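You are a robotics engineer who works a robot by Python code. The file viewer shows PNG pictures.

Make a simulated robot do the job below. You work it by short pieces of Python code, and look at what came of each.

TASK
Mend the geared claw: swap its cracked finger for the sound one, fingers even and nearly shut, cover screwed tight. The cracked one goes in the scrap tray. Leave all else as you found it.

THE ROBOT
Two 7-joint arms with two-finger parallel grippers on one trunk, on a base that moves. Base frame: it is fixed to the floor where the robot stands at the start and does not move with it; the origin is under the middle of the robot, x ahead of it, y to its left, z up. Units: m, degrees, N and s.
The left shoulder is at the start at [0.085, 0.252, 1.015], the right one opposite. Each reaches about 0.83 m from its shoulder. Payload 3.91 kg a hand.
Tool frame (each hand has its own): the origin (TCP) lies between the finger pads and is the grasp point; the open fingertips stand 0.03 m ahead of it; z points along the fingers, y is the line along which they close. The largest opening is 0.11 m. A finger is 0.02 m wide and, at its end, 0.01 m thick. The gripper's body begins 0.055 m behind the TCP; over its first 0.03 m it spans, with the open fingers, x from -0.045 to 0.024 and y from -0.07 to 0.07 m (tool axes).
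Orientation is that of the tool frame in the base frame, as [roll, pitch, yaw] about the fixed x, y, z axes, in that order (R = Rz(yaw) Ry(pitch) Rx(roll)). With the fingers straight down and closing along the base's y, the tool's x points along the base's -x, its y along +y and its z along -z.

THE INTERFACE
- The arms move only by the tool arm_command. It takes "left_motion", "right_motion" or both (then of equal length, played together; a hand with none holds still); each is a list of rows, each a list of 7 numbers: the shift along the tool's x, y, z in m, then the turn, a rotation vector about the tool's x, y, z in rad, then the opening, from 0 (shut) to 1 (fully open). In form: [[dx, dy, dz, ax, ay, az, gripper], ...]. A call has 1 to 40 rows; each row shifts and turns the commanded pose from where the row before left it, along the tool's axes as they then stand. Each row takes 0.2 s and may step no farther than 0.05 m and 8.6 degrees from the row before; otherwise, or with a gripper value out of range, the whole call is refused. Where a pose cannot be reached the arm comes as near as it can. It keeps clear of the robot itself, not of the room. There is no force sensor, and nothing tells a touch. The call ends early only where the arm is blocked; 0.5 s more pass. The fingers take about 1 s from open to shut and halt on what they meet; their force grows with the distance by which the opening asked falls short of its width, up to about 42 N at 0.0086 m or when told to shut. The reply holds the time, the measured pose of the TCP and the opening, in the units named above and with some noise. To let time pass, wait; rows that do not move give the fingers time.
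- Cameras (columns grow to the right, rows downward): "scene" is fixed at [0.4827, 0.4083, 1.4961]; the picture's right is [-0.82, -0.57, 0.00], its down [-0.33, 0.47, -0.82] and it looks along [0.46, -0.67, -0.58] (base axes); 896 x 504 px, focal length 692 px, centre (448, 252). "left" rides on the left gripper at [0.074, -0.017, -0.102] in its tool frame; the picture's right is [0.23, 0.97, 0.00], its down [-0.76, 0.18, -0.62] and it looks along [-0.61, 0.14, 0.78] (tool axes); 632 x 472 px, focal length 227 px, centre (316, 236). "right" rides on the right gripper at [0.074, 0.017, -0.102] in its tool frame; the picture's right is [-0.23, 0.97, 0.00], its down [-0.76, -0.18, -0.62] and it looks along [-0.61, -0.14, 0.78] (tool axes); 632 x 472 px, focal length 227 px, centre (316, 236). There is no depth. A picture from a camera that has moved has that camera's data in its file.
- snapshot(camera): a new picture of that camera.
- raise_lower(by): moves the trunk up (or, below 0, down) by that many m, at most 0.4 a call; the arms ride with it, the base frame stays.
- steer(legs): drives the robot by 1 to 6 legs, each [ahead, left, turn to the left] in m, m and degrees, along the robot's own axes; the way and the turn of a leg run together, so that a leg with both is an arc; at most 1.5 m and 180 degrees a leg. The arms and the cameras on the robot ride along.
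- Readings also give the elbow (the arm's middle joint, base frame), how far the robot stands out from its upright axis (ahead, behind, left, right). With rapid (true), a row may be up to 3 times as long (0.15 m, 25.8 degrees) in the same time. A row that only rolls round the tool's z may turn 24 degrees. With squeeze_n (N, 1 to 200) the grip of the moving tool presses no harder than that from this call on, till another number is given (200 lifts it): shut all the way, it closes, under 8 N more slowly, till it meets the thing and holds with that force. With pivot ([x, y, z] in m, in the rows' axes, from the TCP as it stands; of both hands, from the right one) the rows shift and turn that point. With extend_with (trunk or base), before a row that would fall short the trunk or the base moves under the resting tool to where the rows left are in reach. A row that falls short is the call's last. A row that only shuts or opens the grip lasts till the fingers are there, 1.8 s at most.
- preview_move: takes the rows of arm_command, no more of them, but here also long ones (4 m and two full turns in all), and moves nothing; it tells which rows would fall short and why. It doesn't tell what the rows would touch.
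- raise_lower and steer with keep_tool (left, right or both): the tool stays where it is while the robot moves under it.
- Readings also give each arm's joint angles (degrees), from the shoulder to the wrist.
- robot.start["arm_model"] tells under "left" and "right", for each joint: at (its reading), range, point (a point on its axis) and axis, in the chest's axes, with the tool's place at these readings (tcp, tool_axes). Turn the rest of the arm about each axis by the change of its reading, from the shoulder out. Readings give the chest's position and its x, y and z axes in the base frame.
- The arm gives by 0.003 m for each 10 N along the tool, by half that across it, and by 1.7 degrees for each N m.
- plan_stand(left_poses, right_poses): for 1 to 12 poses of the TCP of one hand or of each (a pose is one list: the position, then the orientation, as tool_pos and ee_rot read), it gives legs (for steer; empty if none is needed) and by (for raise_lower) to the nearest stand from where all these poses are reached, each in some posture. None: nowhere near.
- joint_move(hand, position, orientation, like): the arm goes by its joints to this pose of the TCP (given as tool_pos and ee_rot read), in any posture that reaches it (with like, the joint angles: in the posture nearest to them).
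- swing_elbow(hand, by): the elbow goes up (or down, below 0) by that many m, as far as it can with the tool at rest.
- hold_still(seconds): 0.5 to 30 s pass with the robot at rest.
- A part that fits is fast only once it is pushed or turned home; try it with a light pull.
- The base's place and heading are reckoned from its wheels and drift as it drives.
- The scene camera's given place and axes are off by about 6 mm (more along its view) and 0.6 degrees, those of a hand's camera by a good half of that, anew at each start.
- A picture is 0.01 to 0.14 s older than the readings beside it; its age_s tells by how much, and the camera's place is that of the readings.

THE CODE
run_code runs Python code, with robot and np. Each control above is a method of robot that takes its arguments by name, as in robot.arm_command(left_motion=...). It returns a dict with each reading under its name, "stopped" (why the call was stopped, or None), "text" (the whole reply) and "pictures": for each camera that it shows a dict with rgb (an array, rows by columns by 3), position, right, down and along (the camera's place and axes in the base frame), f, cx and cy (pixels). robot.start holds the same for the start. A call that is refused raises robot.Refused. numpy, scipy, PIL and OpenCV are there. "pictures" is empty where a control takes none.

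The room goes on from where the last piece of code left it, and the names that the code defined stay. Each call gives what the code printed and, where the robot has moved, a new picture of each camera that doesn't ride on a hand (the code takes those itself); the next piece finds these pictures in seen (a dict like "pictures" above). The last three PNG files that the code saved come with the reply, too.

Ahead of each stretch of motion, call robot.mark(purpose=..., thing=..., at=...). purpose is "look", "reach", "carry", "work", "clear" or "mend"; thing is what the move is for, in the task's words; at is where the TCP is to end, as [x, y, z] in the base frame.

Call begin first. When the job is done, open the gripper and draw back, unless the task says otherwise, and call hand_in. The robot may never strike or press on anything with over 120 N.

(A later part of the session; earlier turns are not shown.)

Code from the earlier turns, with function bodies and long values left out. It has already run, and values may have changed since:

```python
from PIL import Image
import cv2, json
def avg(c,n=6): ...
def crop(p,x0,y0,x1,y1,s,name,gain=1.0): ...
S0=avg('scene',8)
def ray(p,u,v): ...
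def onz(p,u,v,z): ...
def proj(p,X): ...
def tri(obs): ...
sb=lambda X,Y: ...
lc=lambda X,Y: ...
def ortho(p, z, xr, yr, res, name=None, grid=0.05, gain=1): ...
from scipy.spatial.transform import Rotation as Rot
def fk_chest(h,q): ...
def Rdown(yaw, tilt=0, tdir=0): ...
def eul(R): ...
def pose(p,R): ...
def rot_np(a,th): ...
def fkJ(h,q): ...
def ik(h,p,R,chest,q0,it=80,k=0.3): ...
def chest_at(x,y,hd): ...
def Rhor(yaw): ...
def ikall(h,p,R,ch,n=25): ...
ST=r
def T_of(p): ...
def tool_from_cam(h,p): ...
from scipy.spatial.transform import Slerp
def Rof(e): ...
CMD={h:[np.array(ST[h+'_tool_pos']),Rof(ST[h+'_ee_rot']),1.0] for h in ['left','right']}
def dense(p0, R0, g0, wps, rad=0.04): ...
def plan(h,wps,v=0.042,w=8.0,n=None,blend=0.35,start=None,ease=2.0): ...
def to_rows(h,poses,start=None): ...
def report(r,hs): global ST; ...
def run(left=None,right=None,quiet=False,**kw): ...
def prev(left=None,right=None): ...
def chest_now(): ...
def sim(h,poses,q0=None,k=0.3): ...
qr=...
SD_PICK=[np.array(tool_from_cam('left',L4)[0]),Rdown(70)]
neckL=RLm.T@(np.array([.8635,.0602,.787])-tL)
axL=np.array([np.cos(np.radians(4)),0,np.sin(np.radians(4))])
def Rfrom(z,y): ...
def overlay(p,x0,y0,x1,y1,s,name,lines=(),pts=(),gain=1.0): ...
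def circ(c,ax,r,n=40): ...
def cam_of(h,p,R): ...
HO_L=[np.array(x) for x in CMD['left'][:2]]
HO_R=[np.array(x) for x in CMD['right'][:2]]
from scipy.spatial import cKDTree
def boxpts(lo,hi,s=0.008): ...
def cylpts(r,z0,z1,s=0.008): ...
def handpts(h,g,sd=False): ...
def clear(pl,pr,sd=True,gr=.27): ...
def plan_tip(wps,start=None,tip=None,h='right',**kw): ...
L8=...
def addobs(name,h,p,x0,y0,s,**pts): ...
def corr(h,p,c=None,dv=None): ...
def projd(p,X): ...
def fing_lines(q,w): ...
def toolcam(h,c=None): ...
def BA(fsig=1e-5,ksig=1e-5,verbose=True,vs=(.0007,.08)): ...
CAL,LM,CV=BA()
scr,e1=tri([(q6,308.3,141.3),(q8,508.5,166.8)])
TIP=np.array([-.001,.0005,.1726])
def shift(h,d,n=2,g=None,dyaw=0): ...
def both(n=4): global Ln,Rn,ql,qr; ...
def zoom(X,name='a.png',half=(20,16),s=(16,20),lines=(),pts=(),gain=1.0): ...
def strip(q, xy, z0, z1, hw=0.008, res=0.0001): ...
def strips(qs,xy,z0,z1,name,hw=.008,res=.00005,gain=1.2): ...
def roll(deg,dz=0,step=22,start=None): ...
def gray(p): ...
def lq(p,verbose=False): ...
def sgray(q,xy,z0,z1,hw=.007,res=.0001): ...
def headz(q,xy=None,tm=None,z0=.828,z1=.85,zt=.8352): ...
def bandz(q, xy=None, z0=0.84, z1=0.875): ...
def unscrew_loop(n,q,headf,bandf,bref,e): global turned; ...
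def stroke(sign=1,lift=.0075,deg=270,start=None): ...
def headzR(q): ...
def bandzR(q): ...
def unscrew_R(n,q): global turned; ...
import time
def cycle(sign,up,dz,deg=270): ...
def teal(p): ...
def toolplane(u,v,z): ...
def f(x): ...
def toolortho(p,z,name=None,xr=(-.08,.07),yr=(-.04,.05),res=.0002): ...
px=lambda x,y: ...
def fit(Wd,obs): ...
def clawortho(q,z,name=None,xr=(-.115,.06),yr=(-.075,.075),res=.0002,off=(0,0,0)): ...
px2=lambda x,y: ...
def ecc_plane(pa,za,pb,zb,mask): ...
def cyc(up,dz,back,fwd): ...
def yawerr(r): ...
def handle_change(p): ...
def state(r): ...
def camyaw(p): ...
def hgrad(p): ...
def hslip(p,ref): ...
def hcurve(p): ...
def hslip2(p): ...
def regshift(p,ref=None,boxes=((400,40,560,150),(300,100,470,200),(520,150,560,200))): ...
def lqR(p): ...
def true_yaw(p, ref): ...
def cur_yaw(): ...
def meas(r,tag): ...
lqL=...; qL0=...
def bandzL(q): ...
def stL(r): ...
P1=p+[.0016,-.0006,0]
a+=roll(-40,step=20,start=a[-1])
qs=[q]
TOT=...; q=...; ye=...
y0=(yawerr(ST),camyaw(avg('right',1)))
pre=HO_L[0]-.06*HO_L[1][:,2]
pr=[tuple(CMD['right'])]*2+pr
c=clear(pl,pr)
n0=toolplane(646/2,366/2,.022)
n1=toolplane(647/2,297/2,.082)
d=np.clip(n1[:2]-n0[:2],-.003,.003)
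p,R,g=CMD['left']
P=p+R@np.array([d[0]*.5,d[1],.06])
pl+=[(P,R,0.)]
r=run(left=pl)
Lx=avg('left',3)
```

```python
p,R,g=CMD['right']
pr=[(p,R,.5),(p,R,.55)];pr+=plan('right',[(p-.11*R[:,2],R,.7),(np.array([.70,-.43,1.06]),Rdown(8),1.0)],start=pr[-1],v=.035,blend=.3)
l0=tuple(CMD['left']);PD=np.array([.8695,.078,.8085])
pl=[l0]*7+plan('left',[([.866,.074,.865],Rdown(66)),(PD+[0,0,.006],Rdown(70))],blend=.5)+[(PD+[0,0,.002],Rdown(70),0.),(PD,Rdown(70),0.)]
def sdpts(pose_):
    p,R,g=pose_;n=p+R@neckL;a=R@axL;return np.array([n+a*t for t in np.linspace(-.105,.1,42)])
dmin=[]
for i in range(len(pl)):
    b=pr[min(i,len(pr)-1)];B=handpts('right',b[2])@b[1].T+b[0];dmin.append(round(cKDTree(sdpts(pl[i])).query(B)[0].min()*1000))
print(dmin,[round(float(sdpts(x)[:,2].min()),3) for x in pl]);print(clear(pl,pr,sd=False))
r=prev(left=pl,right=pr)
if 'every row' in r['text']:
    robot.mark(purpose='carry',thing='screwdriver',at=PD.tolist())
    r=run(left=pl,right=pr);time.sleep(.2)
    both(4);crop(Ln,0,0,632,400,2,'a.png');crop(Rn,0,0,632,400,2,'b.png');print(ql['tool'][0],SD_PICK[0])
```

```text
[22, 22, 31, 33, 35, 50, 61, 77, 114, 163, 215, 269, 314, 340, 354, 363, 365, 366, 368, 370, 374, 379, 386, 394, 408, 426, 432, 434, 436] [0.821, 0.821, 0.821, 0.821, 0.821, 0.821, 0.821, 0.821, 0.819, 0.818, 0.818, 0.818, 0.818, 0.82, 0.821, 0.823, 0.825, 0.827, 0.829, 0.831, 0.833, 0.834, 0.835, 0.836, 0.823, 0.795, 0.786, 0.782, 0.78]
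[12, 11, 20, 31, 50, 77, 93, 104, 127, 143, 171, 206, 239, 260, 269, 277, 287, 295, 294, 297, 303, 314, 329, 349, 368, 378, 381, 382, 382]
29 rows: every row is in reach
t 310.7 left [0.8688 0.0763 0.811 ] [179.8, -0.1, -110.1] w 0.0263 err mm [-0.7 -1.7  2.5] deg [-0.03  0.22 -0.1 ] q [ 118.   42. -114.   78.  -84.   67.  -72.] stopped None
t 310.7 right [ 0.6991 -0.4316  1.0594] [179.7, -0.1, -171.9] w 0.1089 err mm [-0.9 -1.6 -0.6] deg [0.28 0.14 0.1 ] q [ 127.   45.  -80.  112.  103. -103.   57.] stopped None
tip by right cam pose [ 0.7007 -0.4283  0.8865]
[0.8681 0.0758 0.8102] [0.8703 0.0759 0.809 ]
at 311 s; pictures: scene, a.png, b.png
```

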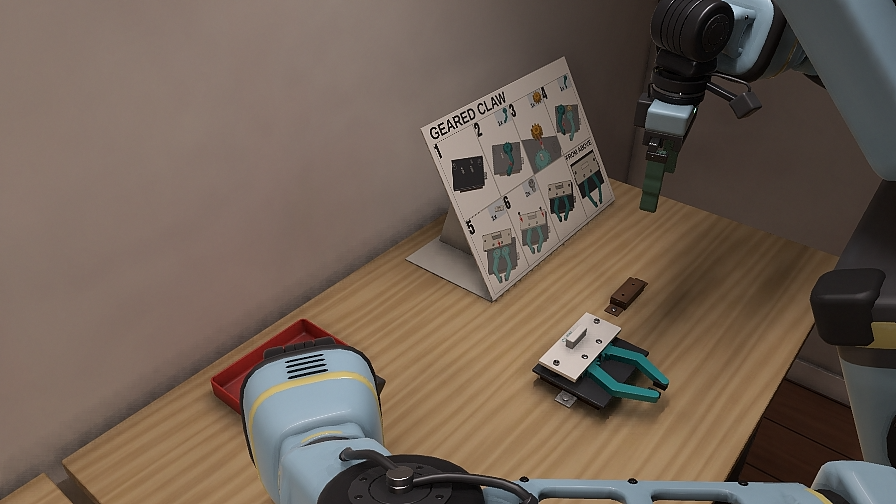

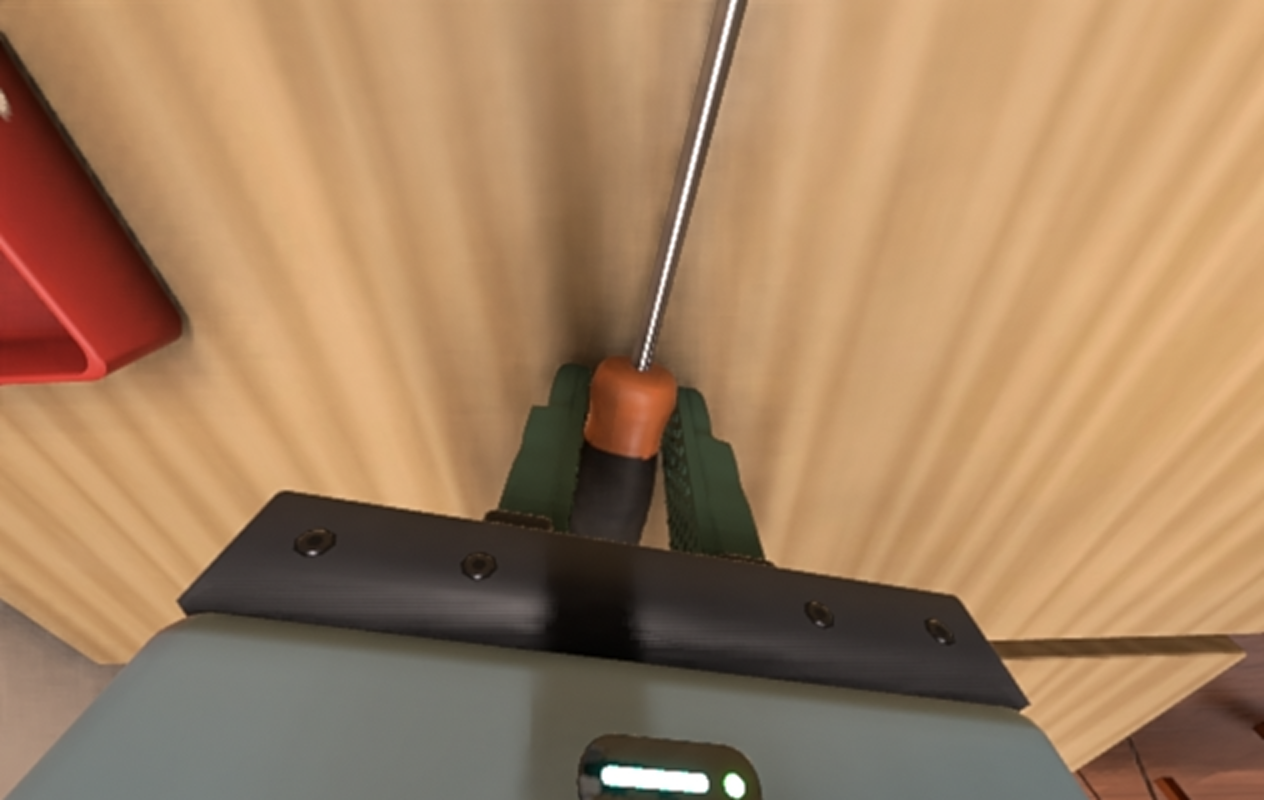

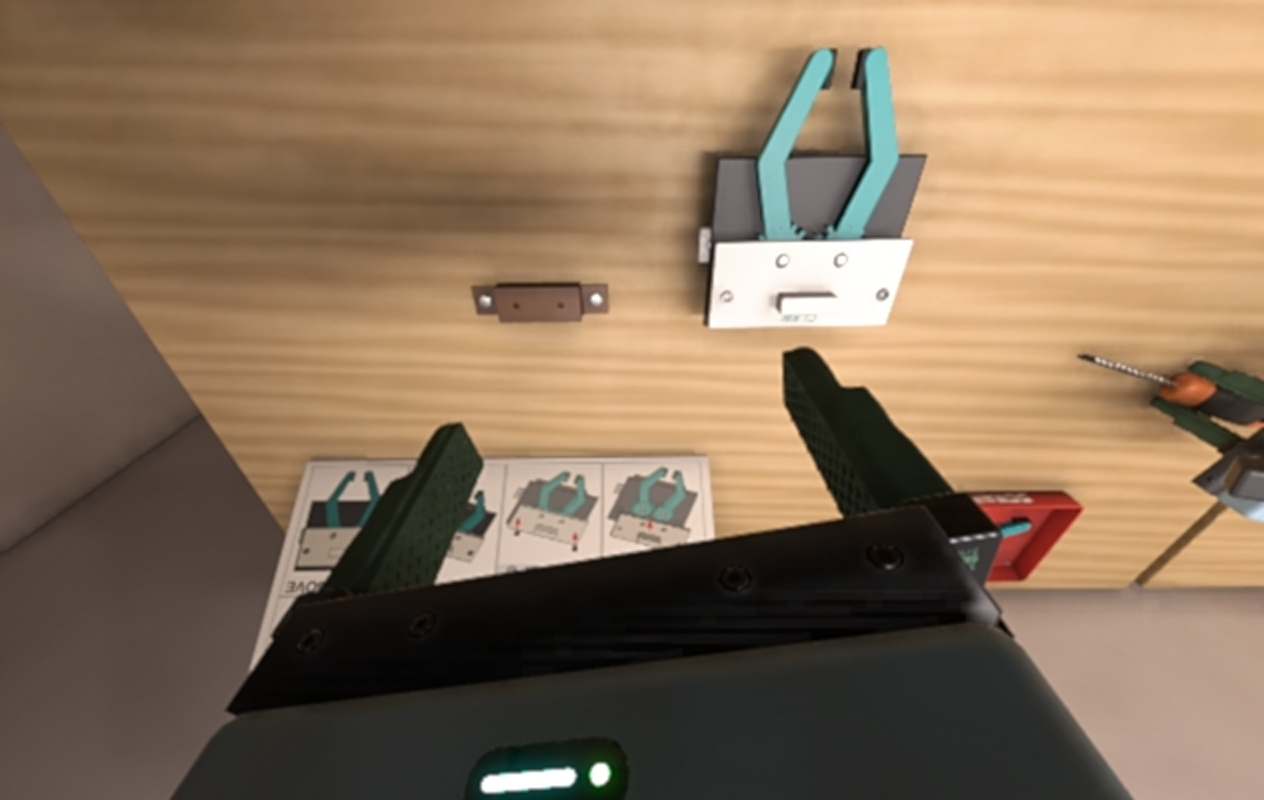

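```python
p,R,g=CMD['left'];p1=p+[.001,0,-.0008]
robot.mark(purpose='clear',thing='screwdriver',at=[.80,.07,.99])
pl=[(p1,R,0.),(p1,R,.28),(p1,R,.45)];pl+=plan('left',[(p1+[0,0,.06],R,.7),(np.array([.80,.07,.99]),R,1.0)],start=pl[-1],v=.035)
r=run(left=pl);time.sleep(.5)
both(6);Sf=avg('scene',6)
im=clawortho(qr,.8225,xr=(-.12,.06));Image.fromarray(np.hstack([im,clawortho(CV['L2'],.8225,xr=(-.12,.06))])).save('a.png')
Image.fromarray(np.hstack([ortho(CV['L2'],.79,(.8,.97),(-.07,.22),.0005,None,.02),ortho(ql,.79,(.8,.97),(-.07,.22),.0005,None,.02)])).save('b.png')
Image.fromarray(np.hstack([cv2.resize(x['rgb'][265:425,520:690],None,fx=4,fy=4,interpolation=cv2.INTER_CUBIC) for x in (S0,Sf)])).save('c.png')
```

```text
t 313.5 left [0.7987 0.0684 0.9928] [180.0, 0.0, -110.2] w 0.1084 err mm [-1.3 -1.6  2.8] deg [ 0.   0.  -0.2] q [ 136.   53. -107.  101.  -79.   87.  -61.] stopped None
tip by right cam pose [ 0.7009 -0.4283  0.8863]
at 314 s; pictures: scene, a.png, b.png, c.png
```

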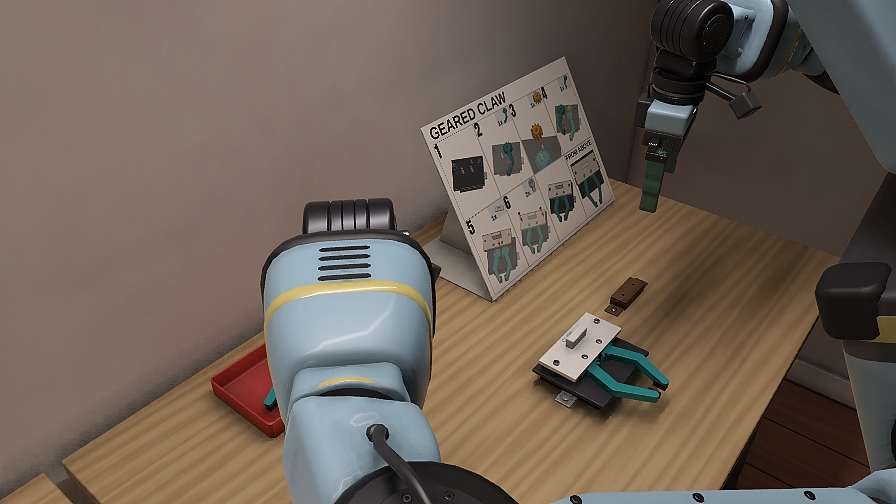

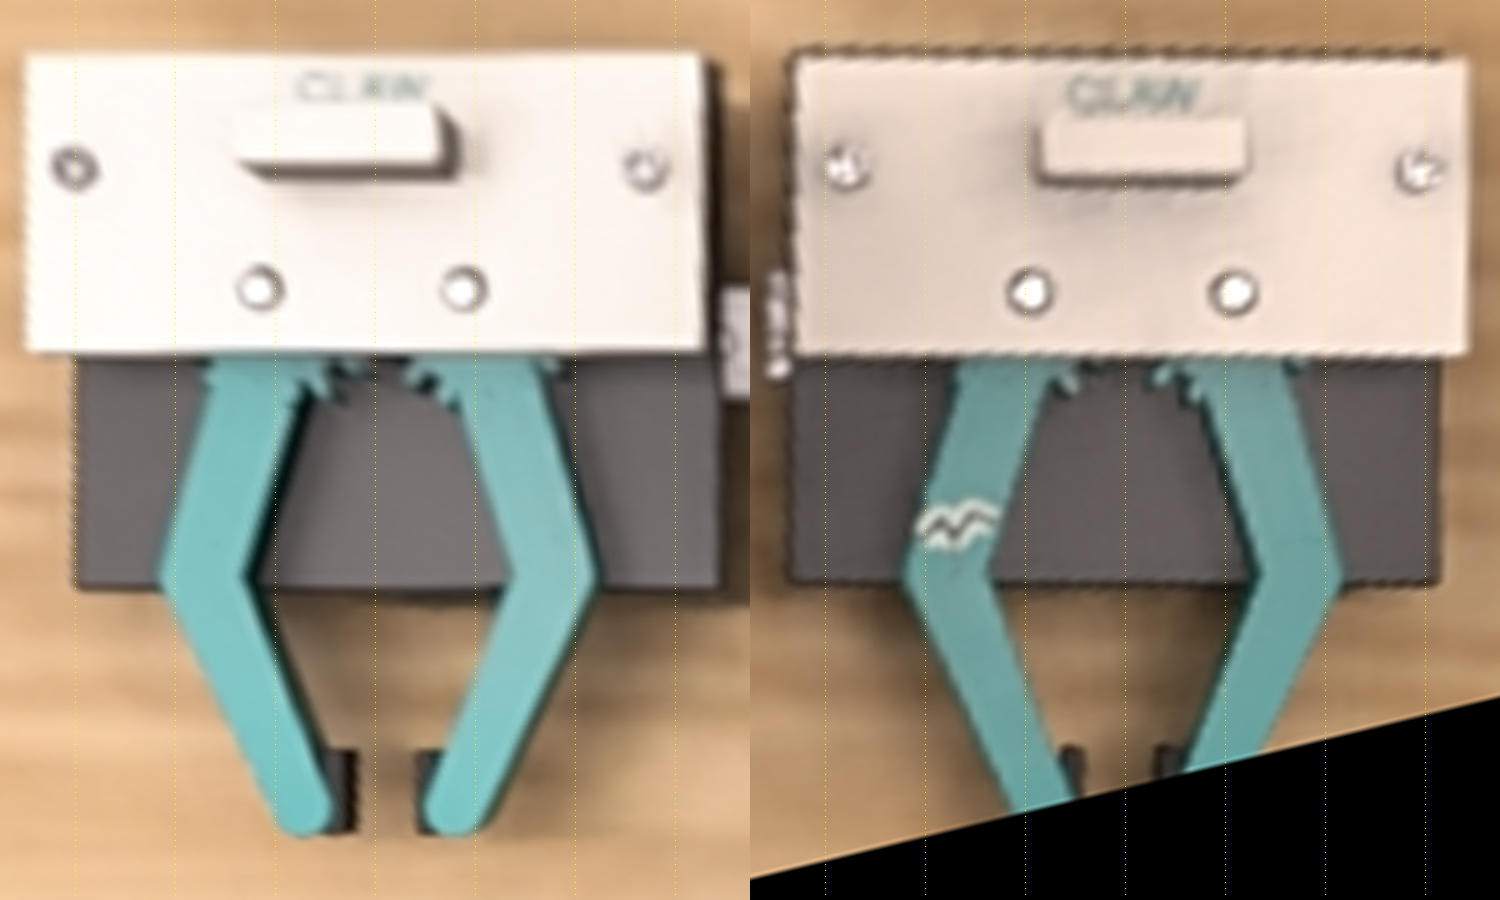

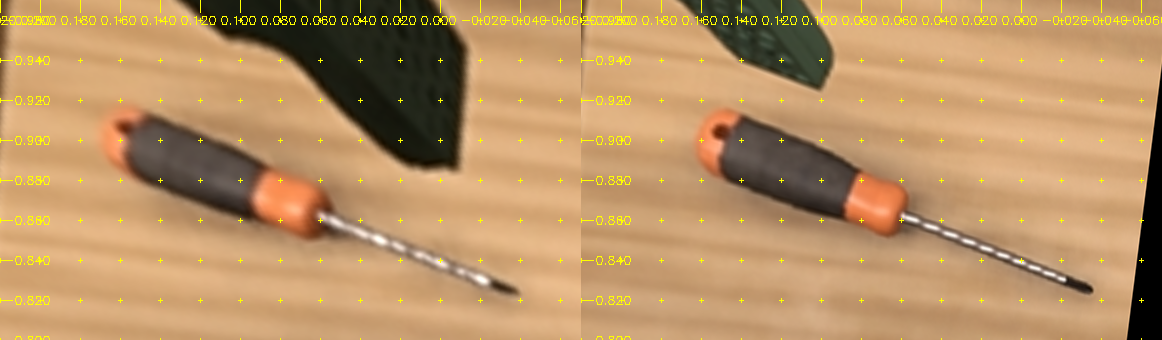

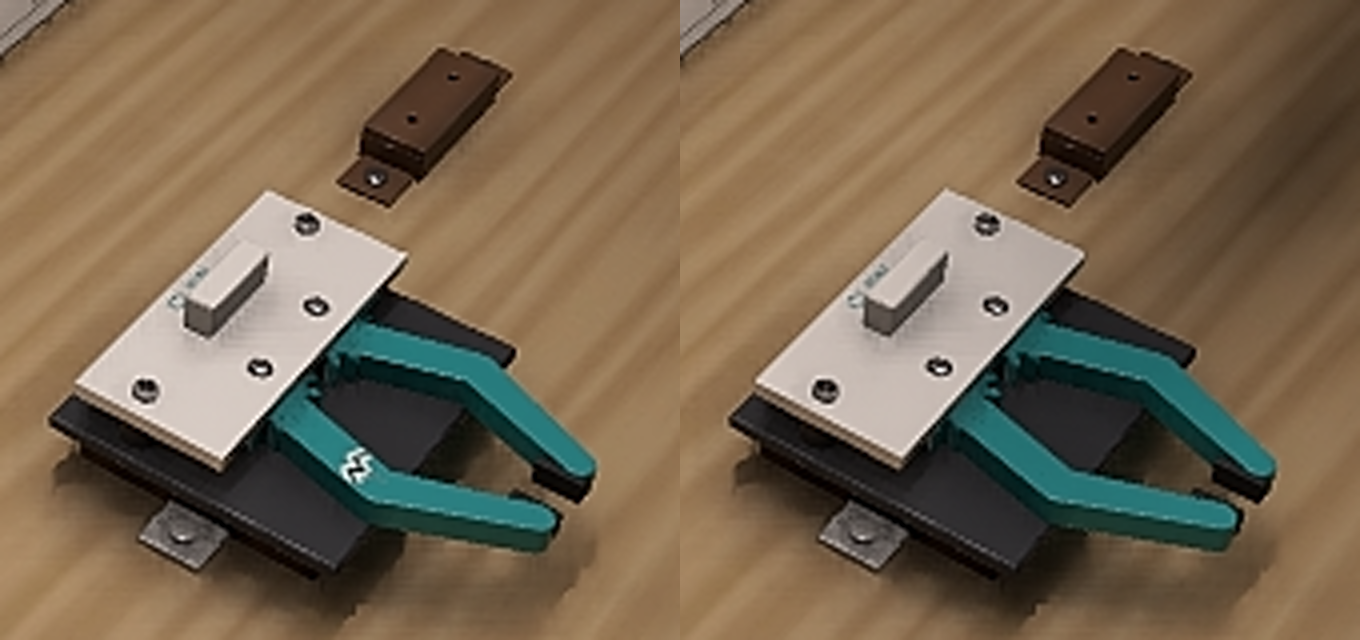

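Request:
hand_in()

```text
Handed in.
```

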